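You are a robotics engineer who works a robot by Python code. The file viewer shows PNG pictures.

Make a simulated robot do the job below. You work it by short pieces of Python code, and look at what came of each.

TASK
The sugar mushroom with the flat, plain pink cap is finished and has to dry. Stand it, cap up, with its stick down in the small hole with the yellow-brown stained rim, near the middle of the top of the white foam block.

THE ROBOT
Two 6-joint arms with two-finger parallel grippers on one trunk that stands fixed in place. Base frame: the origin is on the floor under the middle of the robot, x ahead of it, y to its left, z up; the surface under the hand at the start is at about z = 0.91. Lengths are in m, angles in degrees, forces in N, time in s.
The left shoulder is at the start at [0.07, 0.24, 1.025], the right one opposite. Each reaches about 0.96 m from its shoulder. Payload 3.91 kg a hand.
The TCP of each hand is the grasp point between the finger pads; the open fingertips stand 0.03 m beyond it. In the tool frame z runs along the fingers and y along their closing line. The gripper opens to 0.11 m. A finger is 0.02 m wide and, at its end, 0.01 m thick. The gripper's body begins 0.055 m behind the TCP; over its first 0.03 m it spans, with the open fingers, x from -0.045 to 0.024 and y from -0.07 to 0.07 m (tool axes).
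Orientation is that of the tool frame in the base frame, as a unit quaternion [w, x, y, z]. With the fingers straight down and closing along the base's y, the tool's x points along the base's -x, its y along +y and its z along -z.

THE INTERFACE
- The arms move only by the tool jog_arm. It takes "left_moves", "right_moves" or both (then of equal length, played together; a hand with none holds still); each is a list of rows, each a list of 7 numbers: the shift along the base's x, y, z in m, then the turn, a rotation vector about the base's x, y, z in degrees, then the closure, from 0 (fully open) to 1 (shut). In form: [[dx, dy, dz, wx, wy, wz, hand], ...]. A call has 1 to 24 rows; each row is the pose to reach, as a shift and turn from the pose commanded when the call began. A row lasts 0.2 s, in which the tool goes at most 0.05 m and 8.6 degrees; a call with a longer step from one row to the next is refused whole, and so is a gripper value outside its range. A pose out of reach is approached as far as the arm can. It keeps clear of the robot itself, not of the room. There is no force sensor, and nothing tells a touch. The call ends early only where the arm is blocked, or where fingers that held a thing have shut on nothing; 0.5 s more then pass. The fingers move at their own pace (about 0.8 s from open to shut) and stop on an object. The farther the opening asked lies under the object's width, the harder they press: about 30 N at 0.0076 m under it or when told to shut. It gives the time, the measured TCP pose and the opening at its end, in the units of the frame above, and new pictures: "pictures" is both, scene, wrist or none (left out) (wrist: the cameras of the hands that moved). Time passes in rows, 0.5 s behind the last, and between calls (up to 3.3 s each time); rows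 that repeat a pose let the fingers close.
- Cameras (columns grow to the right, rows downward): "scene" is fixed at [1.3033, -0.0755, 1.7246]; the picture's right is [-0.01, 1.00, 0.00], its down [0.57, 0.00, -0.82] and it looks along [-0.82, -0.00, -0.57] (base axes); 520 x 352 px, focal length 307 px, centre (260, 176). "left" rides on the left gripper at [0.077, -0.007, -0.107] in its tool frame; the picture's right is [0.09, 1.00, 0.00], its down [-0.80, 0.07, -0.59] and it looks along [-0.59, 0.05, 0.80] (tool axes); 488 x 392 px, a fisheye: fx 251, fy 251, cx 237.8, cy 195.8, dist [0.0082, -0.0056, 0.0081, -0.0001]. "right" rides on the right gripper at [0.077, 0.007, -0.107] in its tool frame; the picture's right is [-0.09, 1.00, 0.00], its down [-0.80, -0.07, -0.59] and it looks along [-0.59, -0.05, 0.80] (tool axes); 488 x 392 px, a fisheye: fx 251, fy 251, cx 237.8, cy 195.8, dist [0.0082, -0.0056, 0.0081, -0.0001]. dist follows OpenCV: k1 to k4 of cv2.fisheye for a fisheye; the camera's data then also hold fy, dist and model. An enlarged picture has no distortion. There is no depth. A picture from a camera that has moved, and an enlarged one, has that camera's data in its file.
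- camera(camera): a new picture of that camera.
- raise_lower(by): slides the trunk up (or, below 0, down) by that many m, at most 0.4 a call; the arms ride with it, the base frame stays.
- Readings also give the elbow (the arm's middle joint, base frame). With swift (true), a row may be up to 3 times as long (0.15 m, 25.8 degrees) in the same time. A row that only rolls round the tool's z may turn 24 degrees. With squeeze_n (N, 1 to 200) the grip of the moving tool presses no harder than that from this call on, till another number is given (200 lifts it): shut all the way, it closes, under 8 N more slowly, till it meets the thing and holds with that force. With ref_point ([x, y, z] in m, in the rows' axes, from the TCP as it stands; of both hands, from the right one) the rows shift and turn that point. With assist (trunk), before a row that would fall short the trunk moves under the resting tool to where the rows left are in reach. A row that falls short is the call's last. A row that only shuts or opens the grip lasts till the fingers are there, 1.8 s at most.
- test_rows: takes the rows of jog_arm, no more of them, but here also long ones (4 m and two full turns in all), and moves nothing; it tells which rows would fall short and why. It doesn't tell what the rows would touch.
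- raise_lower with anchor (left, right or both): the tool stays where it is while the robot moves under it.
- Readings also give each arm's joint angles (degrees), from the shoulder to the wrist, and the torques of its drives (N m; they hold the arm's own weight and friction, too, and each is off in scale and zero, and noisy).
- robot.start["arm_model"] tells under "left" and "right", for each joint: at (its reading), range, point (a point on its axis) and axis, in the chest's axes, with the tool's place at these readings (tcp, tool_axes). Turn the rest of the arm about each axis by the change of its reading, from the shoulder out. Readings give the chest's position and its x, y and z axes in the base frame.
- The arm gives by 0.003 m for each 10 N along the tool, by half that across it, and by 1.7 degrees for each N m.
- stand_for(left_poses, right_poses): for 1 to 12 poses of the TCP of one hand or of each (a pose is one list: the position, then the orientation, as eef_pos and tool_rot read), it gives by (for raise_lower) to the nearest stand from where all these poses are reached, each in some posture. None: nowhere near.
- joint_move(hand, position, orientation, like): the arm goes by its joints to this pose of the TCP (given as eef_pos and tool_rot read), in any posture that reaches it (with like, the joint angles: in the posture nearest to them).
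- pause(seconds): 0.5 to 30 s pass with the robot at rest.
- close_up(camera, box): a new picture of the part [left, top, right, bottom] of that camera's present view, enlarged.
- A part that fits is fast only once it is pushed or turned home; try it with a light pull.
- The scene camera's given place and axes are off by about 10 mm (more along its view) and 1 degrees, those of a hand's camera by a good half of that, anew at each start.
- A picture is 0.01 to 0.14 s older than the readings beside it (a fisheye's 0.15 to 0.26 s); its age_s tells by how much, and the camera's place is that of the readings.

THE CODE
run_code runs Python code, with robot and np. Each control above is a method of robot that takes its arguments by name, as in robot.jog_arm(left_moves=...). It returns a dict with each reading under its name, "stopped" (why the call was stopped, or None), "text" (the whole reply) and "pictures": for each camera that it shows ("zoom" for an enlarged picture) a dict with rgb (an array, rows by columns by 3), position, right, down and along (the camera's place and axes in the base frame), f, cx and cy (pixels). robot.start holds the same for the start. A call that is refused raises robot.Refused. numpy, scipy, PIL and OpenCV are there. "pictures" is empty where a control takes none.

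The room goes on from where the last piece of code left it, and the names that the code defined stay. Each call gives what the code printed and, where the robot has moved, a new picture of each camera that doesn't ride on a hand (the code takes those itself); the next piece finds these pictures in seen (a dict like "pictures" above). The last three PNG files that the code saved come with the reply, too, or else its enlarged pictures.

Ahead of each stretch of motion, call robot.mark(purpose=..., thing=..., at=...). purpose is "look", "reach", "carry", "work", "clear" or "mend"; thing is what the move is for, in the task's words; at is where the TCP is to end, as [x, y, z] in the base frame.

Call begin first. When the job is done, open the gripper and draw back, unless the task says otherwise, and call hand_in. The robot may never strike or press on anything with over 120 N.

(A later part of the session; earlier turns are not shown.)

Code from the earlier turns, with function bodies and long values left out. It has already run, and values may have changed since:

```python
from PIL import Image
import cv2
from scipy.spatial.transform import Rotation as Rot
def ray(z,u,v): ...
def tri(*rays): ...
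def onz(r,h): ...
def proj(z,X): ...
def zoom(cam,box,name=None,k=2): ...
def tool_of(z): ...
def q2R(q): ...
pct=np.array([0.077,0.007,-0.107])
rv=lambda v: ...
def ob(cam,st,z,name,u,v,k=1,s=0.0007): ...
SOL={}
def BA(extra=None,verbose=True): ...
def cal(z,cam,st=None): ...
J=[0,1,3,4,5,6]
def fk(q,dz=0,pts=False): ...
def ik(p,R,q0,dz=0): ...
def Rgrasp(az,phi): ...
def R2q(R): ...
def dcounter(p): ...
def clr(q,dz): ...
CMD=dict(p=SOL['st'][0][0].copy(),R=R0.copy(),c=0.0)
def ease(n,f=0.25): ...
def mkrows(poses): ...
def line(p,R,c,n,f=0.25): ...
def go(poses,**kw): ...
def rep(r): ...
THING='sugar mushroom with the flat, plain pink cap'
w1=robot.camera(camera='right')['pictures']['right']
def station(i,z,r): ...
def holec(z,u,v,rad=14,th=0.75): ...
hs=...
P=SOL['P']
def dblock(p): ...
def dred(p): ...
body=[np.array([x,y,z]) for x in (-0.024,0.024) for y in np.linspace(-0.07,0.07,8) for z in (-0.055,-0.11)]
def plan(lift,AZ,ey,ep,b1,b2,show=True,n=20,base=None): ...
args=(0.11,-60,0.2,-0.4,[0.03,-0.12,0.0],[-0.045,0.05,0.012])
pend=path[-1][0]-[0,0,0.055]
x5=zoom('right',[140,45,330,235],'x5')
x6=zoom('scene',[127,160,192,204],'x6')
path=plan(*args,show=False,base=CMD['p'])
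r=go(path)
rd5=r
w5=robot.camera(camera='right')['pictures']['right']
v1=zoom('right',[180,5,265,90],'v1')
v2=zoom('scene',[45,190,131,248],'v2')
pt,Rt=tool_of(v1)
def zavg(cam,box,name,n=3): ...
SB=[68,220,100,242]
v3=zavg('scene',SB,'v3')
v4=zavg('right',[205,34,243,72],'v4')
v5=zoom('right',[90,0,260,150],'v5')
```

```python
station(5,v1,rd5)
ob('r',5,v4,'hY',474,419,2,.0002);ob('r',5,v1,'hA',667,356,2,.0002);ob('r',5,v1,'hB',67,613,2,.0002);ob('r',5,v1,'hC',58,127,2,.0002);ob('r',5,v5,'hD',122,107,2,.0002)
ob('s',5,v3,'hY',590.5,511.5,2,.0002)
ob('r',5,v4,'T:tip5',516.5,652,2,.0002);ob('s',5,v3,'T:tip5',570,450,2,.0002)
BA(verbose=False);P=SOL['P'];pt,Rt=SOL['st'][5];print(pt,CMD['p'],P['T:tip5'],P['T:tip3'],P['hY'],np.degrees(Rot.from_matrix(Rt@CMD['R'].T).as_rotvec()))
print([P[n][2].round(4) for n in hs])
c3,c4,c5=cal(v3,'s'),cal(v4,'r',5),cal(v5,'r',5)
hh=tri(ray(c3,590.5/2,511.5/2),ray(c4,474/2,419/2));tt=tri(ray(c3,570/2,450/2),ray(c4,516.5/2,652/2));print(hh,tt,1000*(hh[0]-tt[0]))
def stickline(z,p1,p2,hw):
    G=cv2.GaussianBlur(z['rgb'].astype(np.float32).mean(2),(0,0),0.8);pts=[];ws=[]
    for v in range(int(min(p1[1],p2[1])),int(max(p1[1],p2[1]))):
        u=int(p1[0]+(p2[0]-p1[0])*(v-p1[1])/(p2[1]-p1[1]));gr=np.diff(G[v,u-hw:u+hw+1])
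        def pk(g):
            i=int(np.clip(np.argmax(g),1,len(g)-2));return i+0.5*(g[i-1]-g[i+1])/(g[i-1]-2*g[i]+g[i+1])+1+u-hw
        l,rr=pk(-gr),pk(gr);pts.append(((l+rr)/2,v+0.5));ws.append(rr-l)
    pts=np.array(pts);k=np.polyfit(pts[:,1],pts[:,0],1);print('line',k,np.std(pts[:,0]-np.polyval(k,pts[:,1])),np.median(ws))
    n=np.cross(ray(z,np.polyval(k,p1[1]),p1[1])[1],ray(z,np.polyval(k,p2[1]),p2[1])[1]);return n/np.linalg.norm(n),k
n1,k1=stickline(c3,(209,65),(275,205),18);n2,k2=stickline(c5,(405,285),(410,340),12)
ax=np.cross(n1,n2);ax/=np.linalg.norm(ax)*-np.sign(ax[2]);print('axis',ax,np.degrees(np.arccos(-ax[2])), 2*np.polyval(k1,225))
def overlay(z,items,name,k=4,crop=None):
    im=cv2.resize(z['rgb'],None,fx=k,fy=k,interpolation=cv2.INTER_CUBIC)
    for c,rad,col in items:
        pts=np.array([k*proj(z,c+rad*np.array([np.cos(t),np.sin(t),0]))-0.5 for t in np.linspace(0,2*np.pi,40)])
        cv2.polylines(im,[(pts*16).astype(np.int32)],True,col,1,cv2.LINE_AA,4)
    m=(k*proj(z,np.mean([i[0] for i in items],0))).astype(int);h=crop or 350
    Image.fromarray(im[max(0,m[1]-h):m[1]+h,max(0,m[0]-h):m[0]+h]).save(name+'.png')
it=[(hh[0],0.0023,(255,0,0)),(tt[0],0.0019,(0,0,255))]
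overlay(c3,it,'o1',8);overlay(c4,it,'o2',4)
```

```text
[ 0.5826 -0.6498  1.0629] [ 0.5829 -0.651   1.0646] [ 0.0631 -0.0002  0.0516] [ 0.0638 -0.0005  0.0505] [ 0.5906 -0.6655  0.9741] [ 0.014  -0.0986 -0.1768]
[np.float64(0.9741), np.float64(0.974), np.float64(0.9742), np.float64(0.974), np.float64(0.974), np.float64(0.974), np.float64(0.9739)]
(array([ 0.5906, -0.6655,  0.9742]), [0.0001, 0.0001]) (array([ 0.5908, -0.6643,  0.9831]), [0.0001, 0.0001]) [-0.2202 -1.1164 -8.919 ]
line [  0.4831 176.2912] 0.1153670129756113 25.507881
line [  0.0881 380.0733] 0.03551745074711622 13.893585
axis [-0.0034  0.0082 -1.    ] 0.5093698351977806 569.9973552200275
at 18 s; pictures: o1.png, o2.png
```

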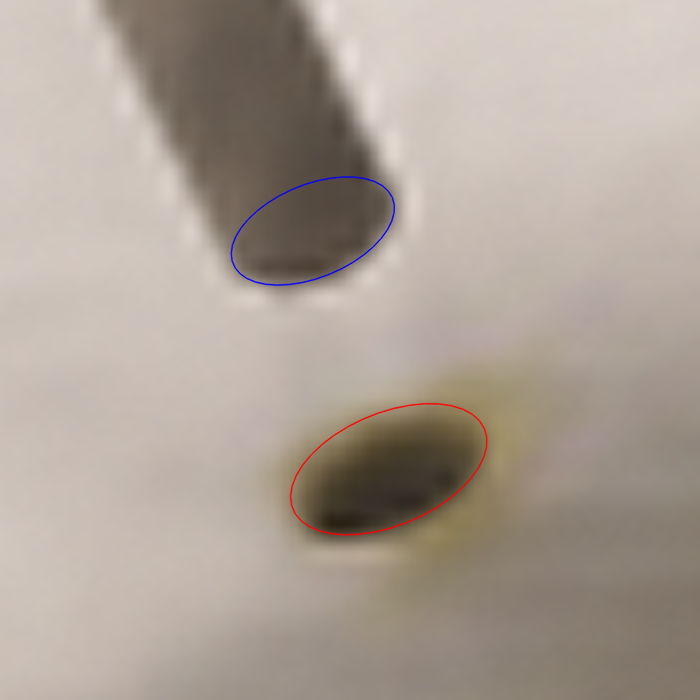

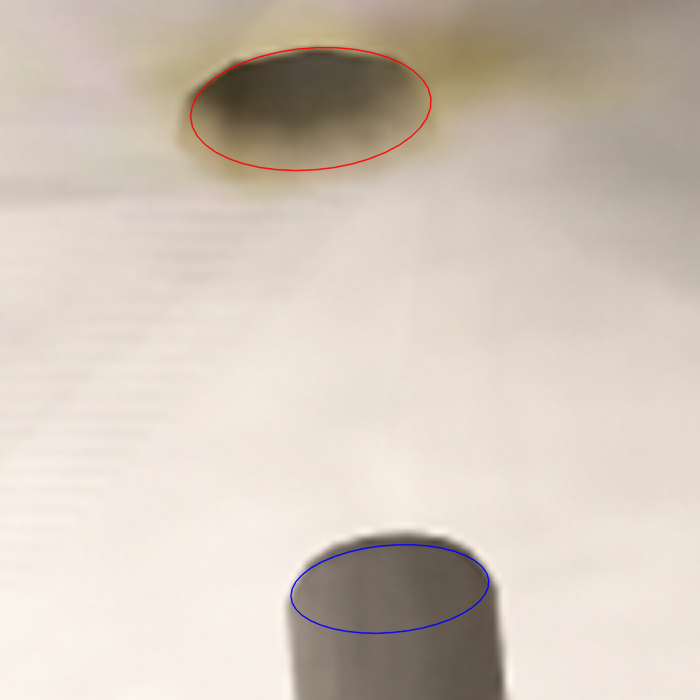

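```python
tipT=P['T:tip5'].copy();hole=P['hY'].copy();H=hole[2]
Rn=rv(np.cross(ax,[0,0,-1.]))@CMD['R']
pn=CMD['p']+CMD['R']@tipT+(hh[0]-tt[0])+[0,0,0.002]-Rn@tipT
pend=pn-[0,0,0.046]
robot.mark(purpose='carry',thing=THING,at=list(map(float,pend)))
r=go(line(pn,Rn,1.0,3,0.4));rd6=r
u3=zavg('scene',SB,'u3')
u4=zavg('right',[205,34,243,72],'u4')
u1=zoom('right',[180,15,265,100],'u1')
```

```text
stopped None pos [0.5827, -0.651, 1.0571] cmd [ 0.5824 -0.6515  1.0575] rot err [-0.0981  0.1618 -0.2646] gap 0.0107
[-12.2, 135.1, 0.0, 98.8, -115.4, 61.6, -82.7] [12.38, 16.64, -0.01, -6.03, -0.81, 0.24, 0.04] [0.1503, -0.5284, 1.2451] [0.0034, -0.0008, 0.9651] 18.7
at 19 s; pictures: scene, u3.png, u4.png, u1.png
```

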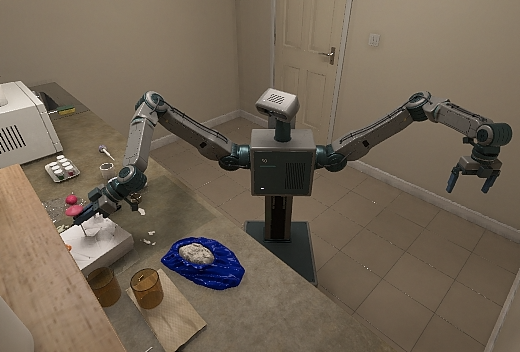

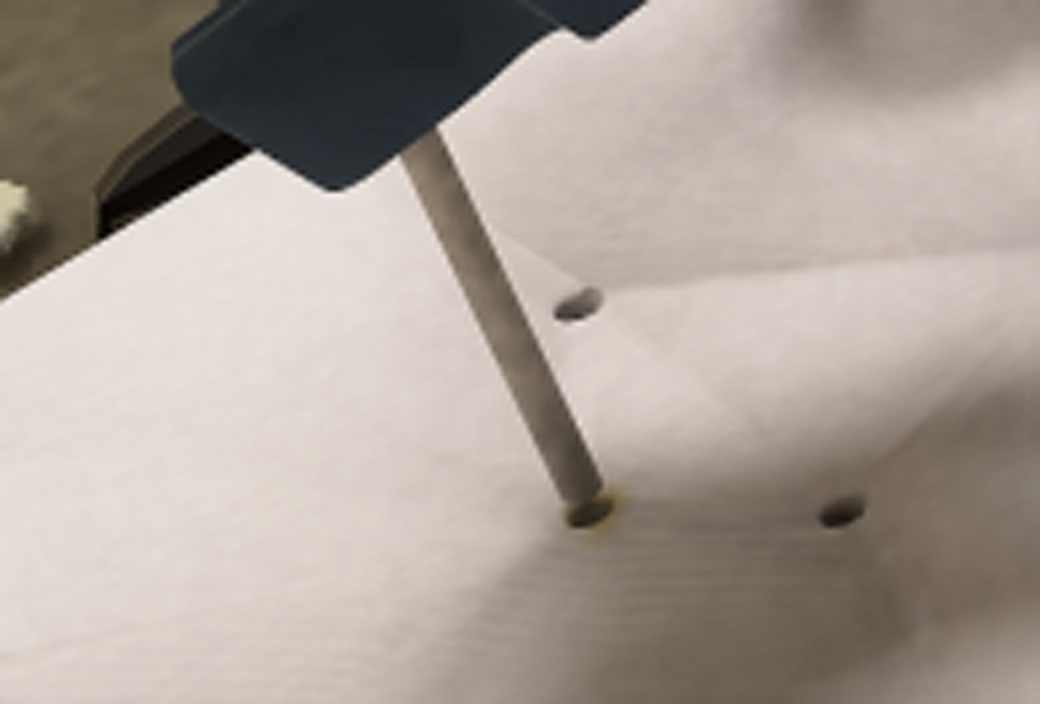

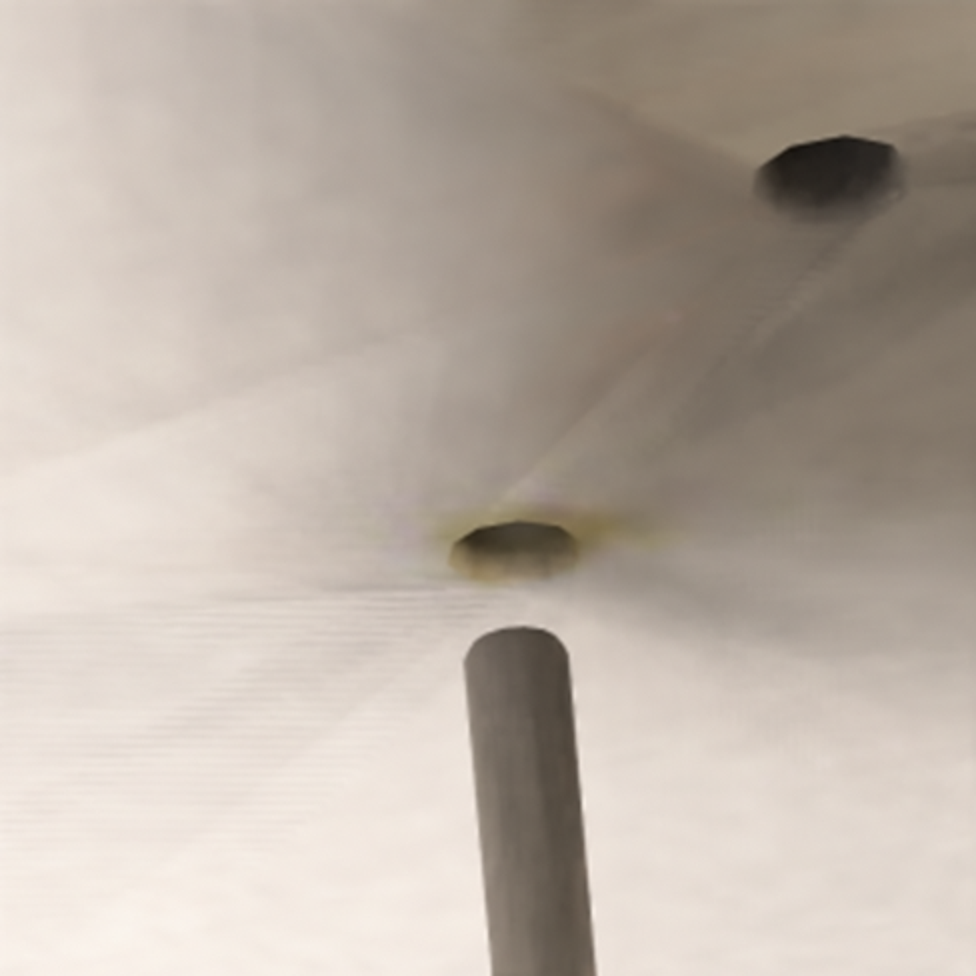

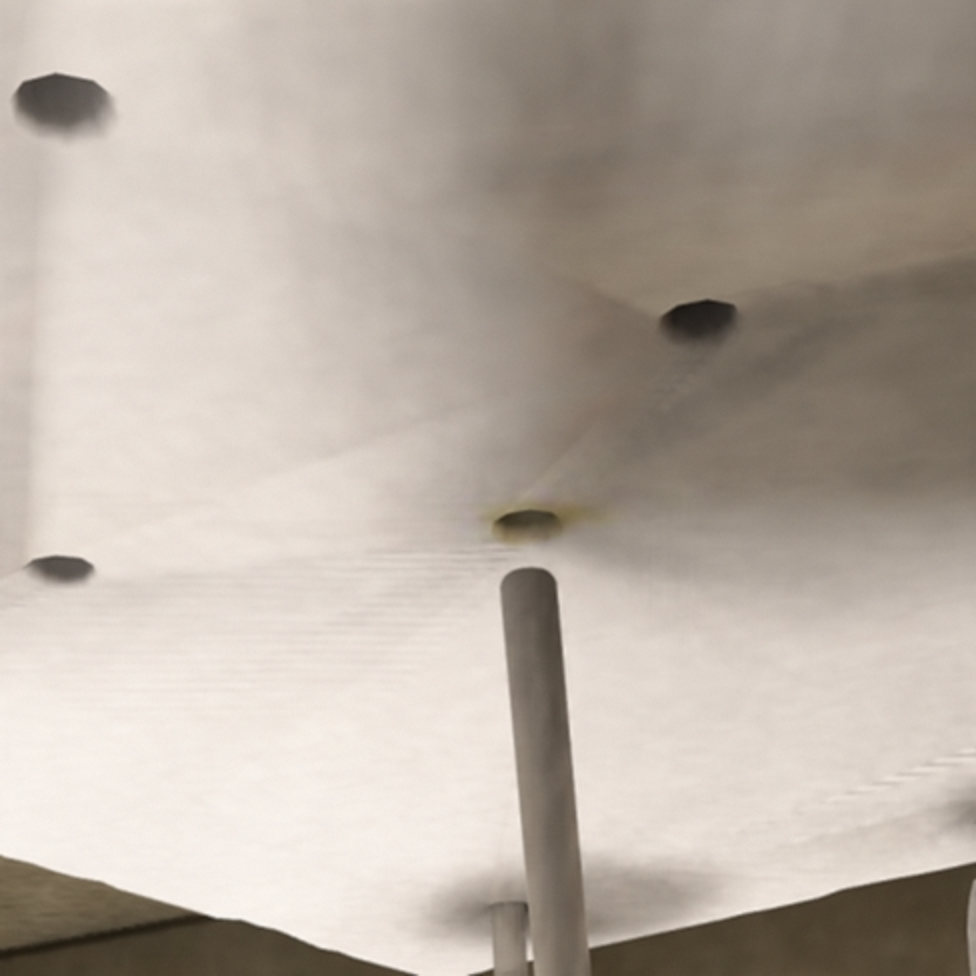

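```python
station(6,u1,rd6)
ob('r',6,u4,'hY',515,553,2,.0002);ob('r',6,u4,'hA',830,180,2,.0002);ob('r',6,u1,'hB',61,569,2,.0002);ob('r',6,u1,'hC',65,107,2,.0002)
c3=cal(u3,'s');n1,k1=stickline(c3,(216,90),(281,225),18);us=np.polyval(k1,490/2);print(2*us)
ob('s',6,u3,'T:tip5',2*us,490,2,.0002)
BA(verbose=False);P=SOL['P'];pt,Rt=SOL['st'][6];print(pt,SOL['st'][5][0],1000*(P['hY']-pt-Rt@P['T:tip5']))
c3,c4=cal(u3,'s'),cal(u4,'r',6)
hh=tri(ray(c3,590.5/2,511.5/2),ray(c4,515/2,553/2));tt=tri(ray(c3,us,490/2),ray(c4,516.5/2,651/2));print(hh,tt,1000*(hh[0]-tt[0]))
```

```text
line [  0.4701 175.8657] 0.1072881123544109 25.149597
582.0998307151399
[ 0.5823 -0.6508  1.0568] [ 0.5826 -0.6502  1.0624] [ 0.171   0.072  -3.3496]
(array([ 0.5906, -0.6657,  0.9736]), [0.0, 0.0]) (array([ 0.5905, -0.6657,  0.9769]), [0.0002, 0.0002]) [ 0.1432 -0.0077 -3.2615]
at 19 s; pictures: none, as the robot has not moved
```

```python
robot.mark(purpose='carry',thing=THING,at=list(map(float,pend)))
r=go(line(CMD['p']+[0.0001,0,-0.011],CMD['R'],1.0,5,0.3));rd7=r
t3=zavg('scene',SB,'t3',2)
t4=zavg('right',[205,34,243,72],'t4',1)
t1=zoom('right',[140,45,330,235],'t1')
```

```text
stopped None pos [0.5831, -0.6512, 1.0441] cmd [ 0.5825 -0.6515  1.0465] rot err [-0.0981  0.1618 -0.2646] gap 0.0107
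[-12.9, 134.4, 0.0, 99.5, -116.8, 61.8, -81.3] [12.29, 17.27, -0.13, -6.08, -0.81, 0.19, 0.03] [0.1565, -0.5317, 1.2418] [0.0034, -0.0008, 0.9651] 20.2
at 20 s; pictures: scene, t3.png, t4.png, t1.png
```

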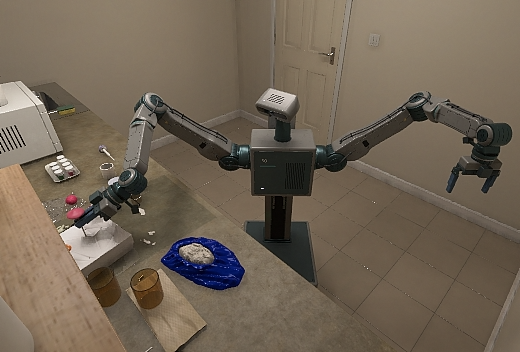

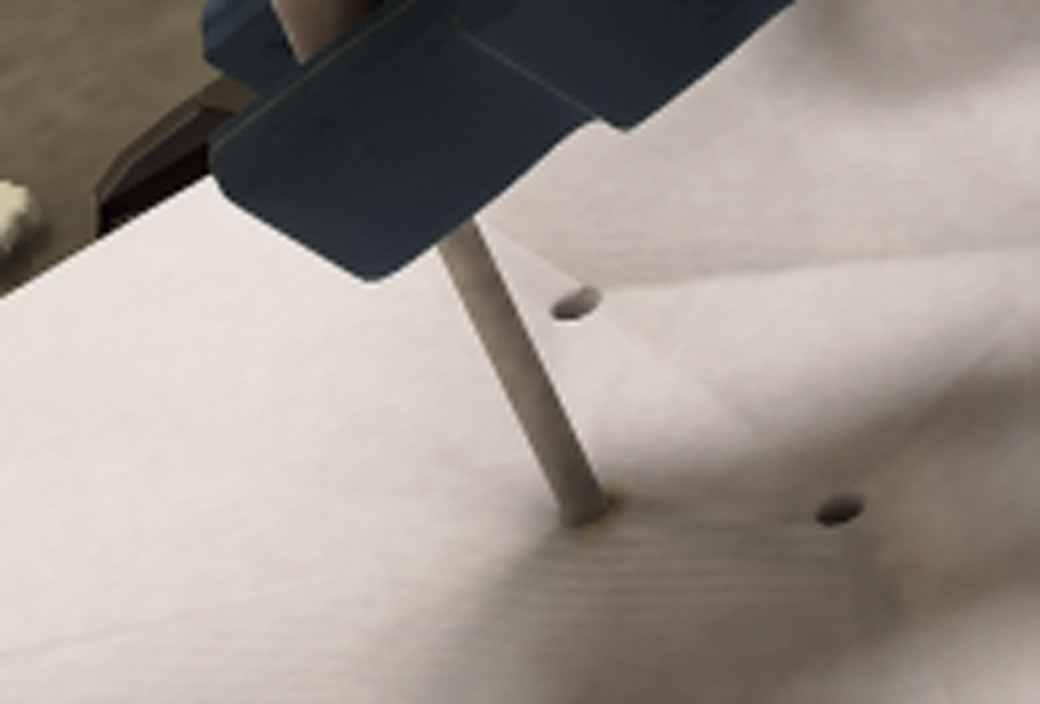

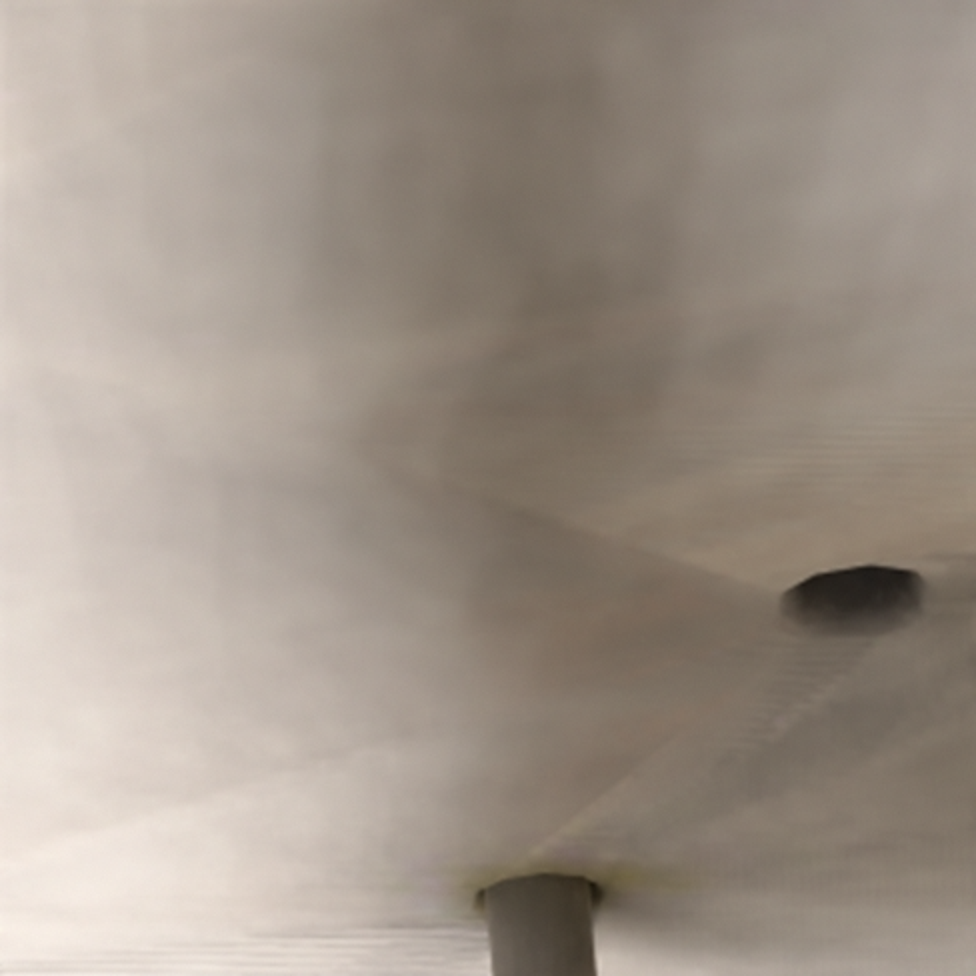

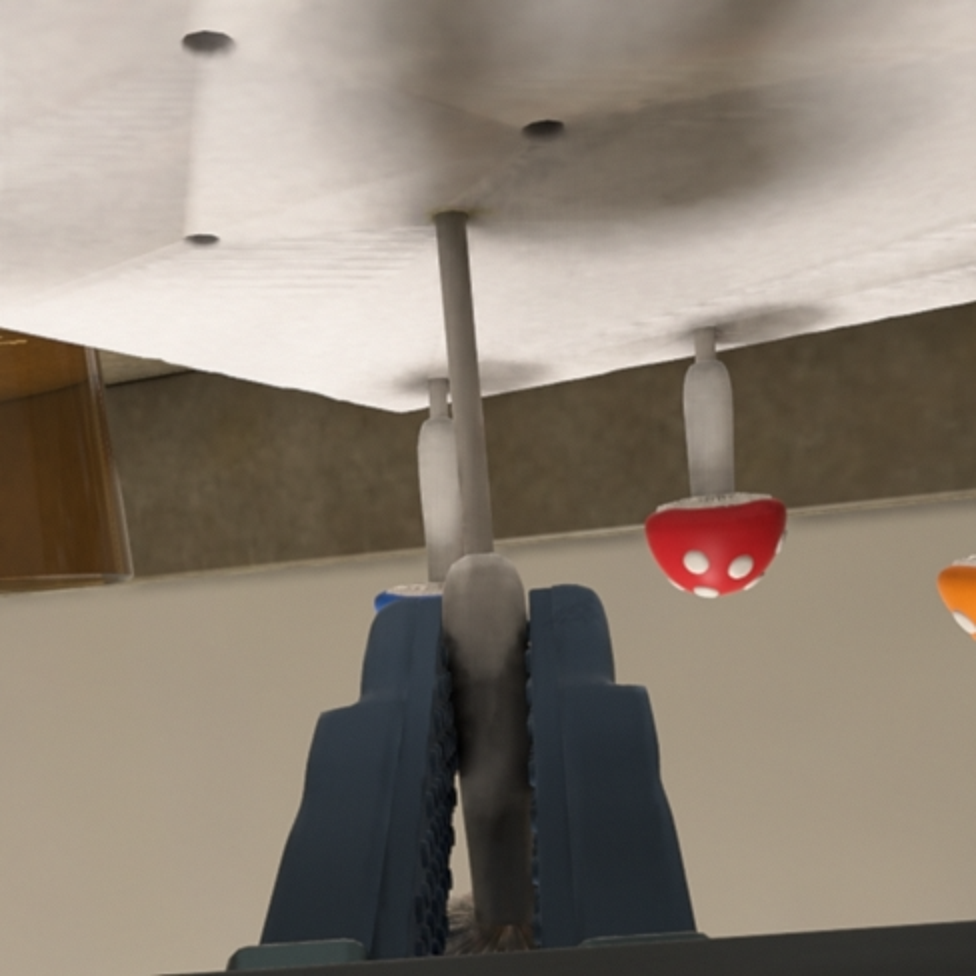

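```python
up=np.array([0,0,1.]);c5=cal(v5,'r',5)
rb=tri(ray(c5,50/2,428/2),ray(cal(v2,'s'),605/2,339/2))[0];print('pink spotted',rb,tri(ray(c5,68/2,492/2),(rb,up))[0][2]-rb[2])
ct1=cal(t1,'r')
def hgt(z,uv,base): return tri(ray(z,uv[0]/2,uv[1]/2),(base,up))[0][2]
print('exposed',hgt(ct1,(479,554),hole)-hgt(ct1,(451,216),hole))
wc1,wc5=cal(w1,'r',1),cal(w5,'r',5)
for n,a1,a5,b5 in (('orange',(922,195),(680,133),(682,148)),('red',(928,267),(558,156),(559,167)),('blue',(922,341),(440,180),(441,195))):
    b=tri(ray(wc1,a1[0]/2,a1[1]/2),ray(wc5,a5[0]/2,a5[1]/2))[0];print(n,b,hgt(wc5,b5,b)-hgt(wc5,a5,b))
p=CMD['p']-[0,0,0.036];R=CMD['R'];c=p+R@pct
print('cam',c,dblock(c),'body',min(dblock(p+R@b) for b in body),min(dred(p+R@b) for b in body),'finger',(p+R@[0.01,0,0.03])[2]-H)
s1=zoom('scene',[50,160,190,255],'s1')
```

```text
pink spotted [ 0.504  -0.6768  0.9735] 0.006436891819914137
exposed 0.043482102222651364
orange [ 0.6957 -0.6601  0.9726] 0.006846463429281857
red [ 0.666  -0.7104  0.9736] 0.0054321898524991585
blue [ 0.6276 -0.7604  0.9734] 0.008060361351970191
cam [ 0.5234 -0.5351  0.9904] 0.040988893367815644 body 0.039859131334889386 0.02185716764298188 finger 0.01383526142442204
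at 20 s; pictures: s1.png
```

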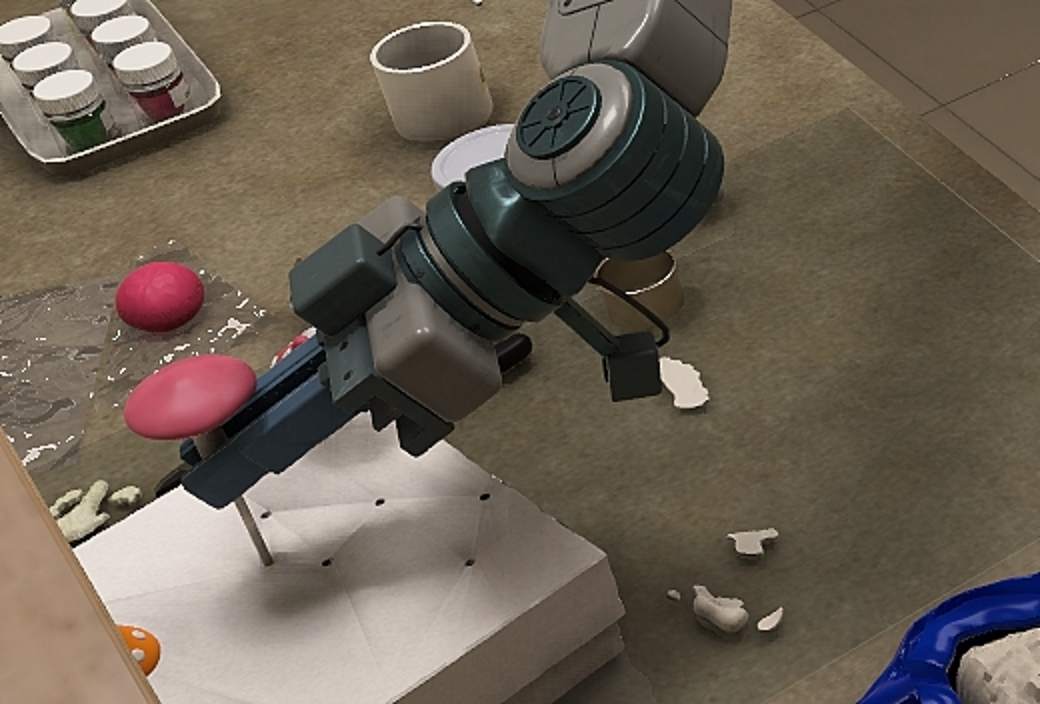

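```python
pend=CMD['p']+[0.0001,0.0003,-0.036]
robot.mark(purpose='carry',thing=THING,at=list(map(float,pend)))
r=go(line(pend,CMD['R'],1.0,10,0.3));rd8=r
s3=zoom('scene',[45,195,140,260],'s3')
s4=zoom('right',[140,45,330,235],'s4')
s5=zoom('right',[200,105,262,167],'s5')
```

```text
stopped None pos [0.5822, -0.6513, 1.0147] cmd [ 0.5826 -0.6512  1.0105] rot err [-0.6315 -0.371  -0.4136] gap 0.0107
[-15.3, 132.5, 0.0, 101.5, -121.6, 62.5, -76.7] [6.53, 13.39, -0.11, -1.67, 1.31, -0.66, 0.02] [0.161, -0.5409, 1.2282] [-0.0002, 0.0008, 0.9652] 22.4
at 22 s; pictures: scene, s3.png, s4.png, s5.png
```

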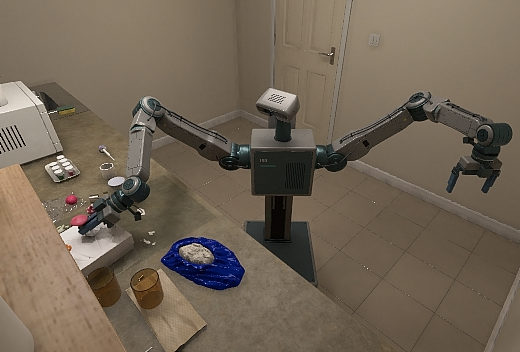

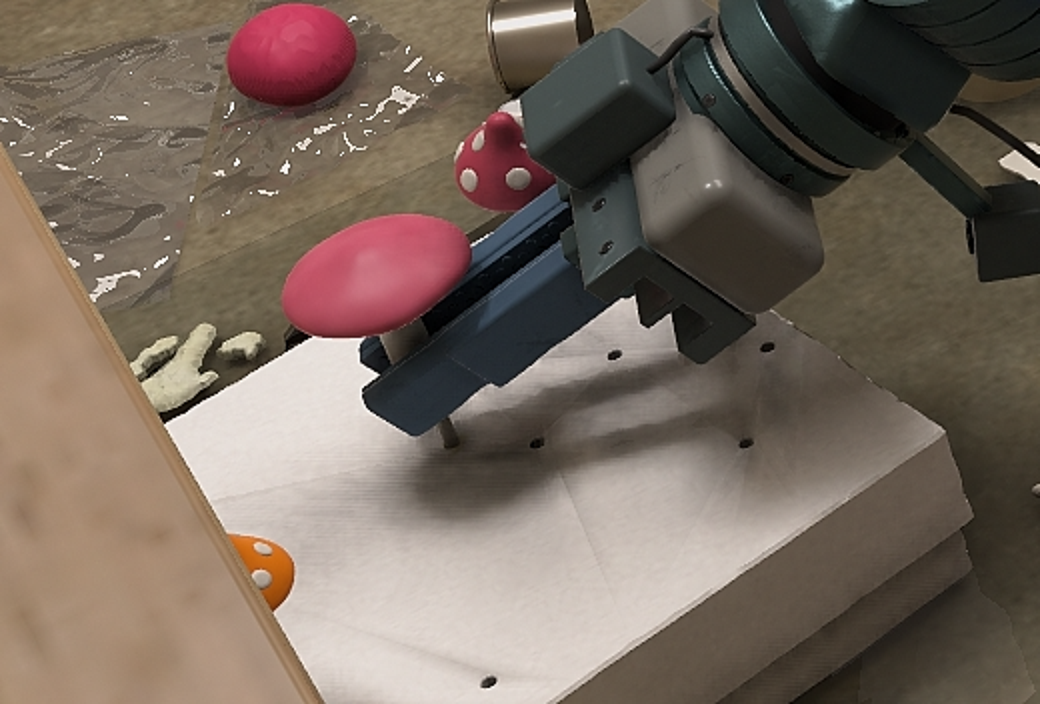

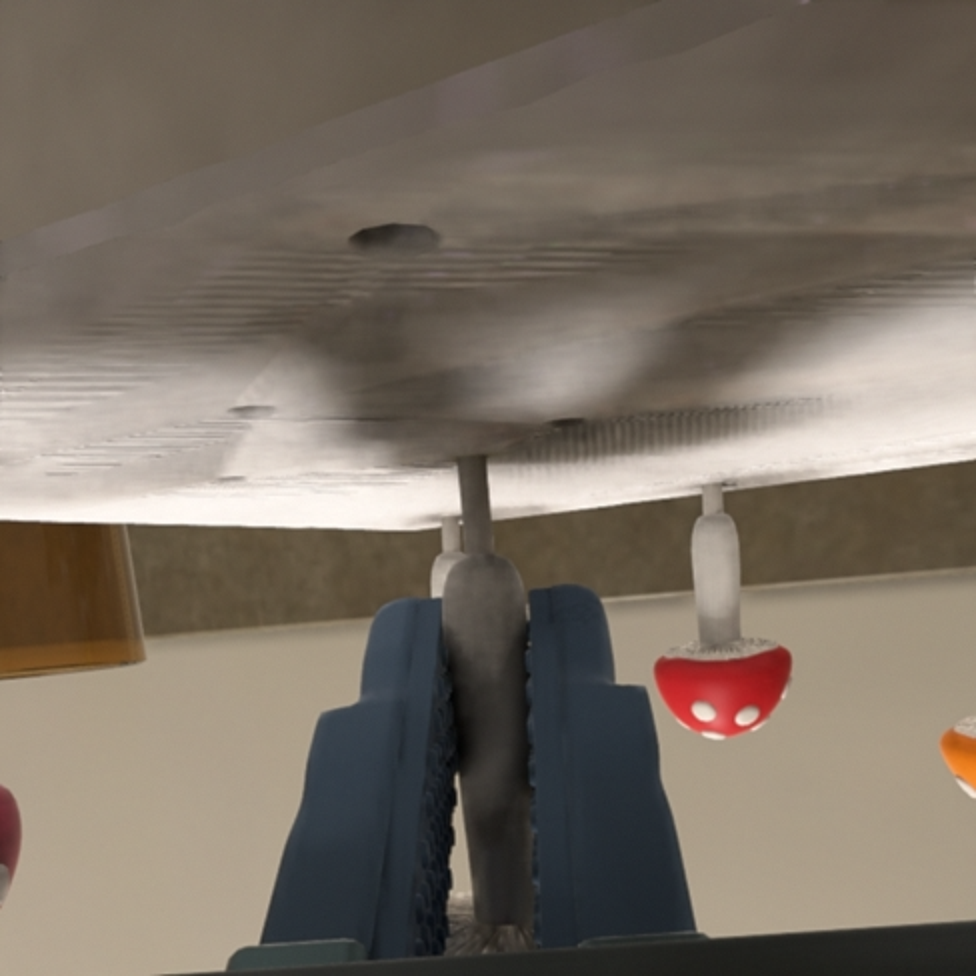

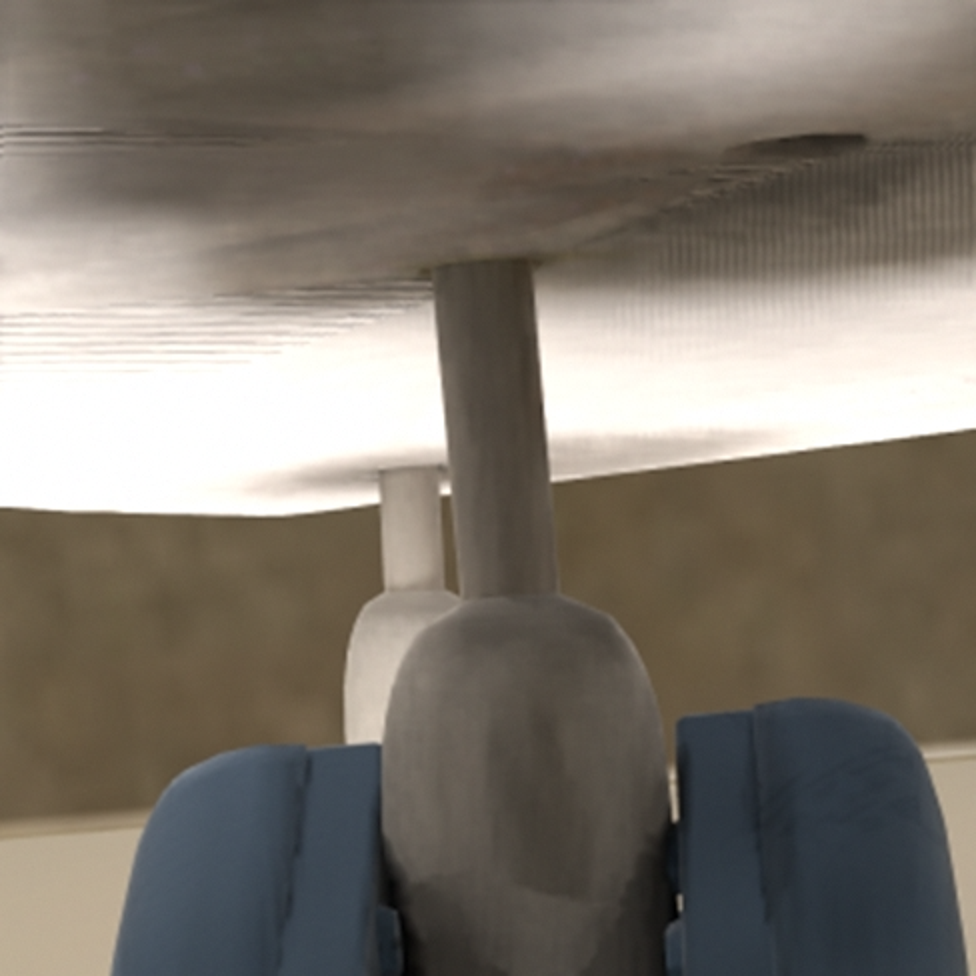

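```python
cs5=cal(s5,'r');ex=hgt(cs5,(510,596),hole)-hgt(cs5,(483,266),hole);print('exposed',ex,'depth',0.0527-ex)
q=np.array(rd8['right_joint angles'])[J];p,R=fk(q,-0.06);t=p+R@tipT
Jm=np.array([((lambda pp,RR:pp+RR@tipT)(*fk(q+0.01*np.eye(6)[i],-0.06))-t)/np.radians(0.01) for i in range(6)])
dt=np.array(rd8['right_joint torques'])[J]-(np.array(rd7['right_joint torques'])[J]+np.array(rd6['right_joint torques'])[J])/2
F=np.linalg.lstsq(Jm,-dt,rcond=None);print('force on tip',F[0],Jm@F[0]+dt)
for n in ('hA','hC','hE','hF'): print(n,2*proj(cal(s3,'s'),P[n]))
```

```text
exposed 0.01283353363675055 depth 0.03986646636324945
force on tip [-0.385  -3.2899 10.5351] [-0.3338  0.3833 -0.0647  0.0675  0.143  -0.1412]
hA [537.3007 443.6378]
hC [614.0446 355.4294]
hE [766.8396 348.0601]
hF [745.2673 443.9785]
at 22 s; pictures: none, as the robot has not moved
```

```python
R=CMD['R'];p1=CMD['p']+[0,0,0.004];p2=p1-0.13*R[:,2]+[0,0,0.02]
path=[(p1,R,1.0),(p1,R,0.68)]
for s in ease(10,0.35):
    path.append((p1-0.13*s*R[:,2]+np.array([0,0,0.02])*max(0,(s-0.5)/0.5)**2,R,0.68*(1-np.clip((s-0.5)/0.5,0,1))))
tx=robot.test_rows(right_moves=mkrows(path))['text'];print(tx,ik(p2,R,q,-0.06))
if tx.startswith('every row'):
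    robot.mark(purpose='clear',thing=THING,at=list(map(float,p2)))
    r=go(path);rd9=r
    f1=zoom('scene',[45,195,140,260],'f1')
    w9=robot.camera(camera='right')['pictures']['right']
    Image.fromarray(w9['rgb']).resize((976,784),Image.BICUBIC).save('w9.png')
```

```text
every row is in reach (array([  -3.0819,  144.78  ,  113.2796, -107.1822,   66.8649,  -76.5087]), np.float64(6.545617642040908e-10))
stopped None pos [0.5237, -0.5511, 1.0927] cmd [ 0.5248 -0.5508  1.0935] rot err [-0.348  -0.0321 -0.0054] gap 0.1102
[-2.6, 144.5, 0.0, 113.8, -107.7, 67.3, -76.3] [10.36, 13.49, 0.02, -6.82, -0.67, 0.12, 0.02] [0.1054, -0.4773, 1.2976] [0.0033, 0.0016, 0.9651] 25.7
at 26 s; pictures: scene, f1.png, w9.png
```

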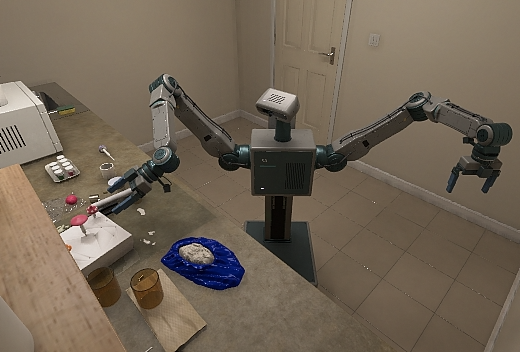

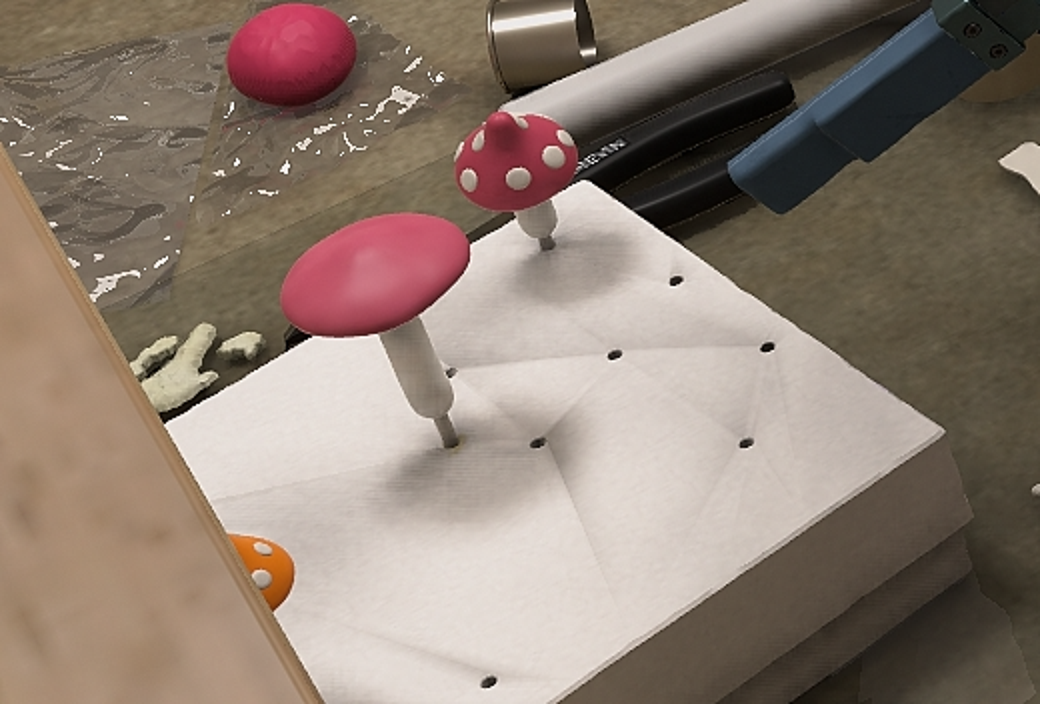

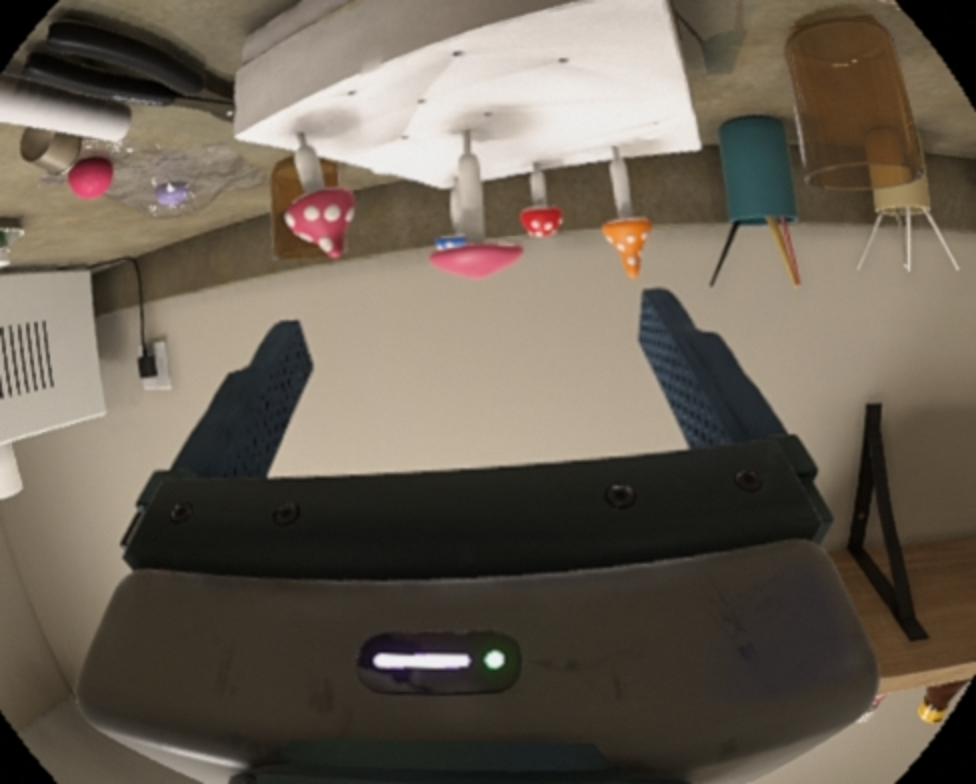

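Request:
hand_in()

```text
Handed in.
```

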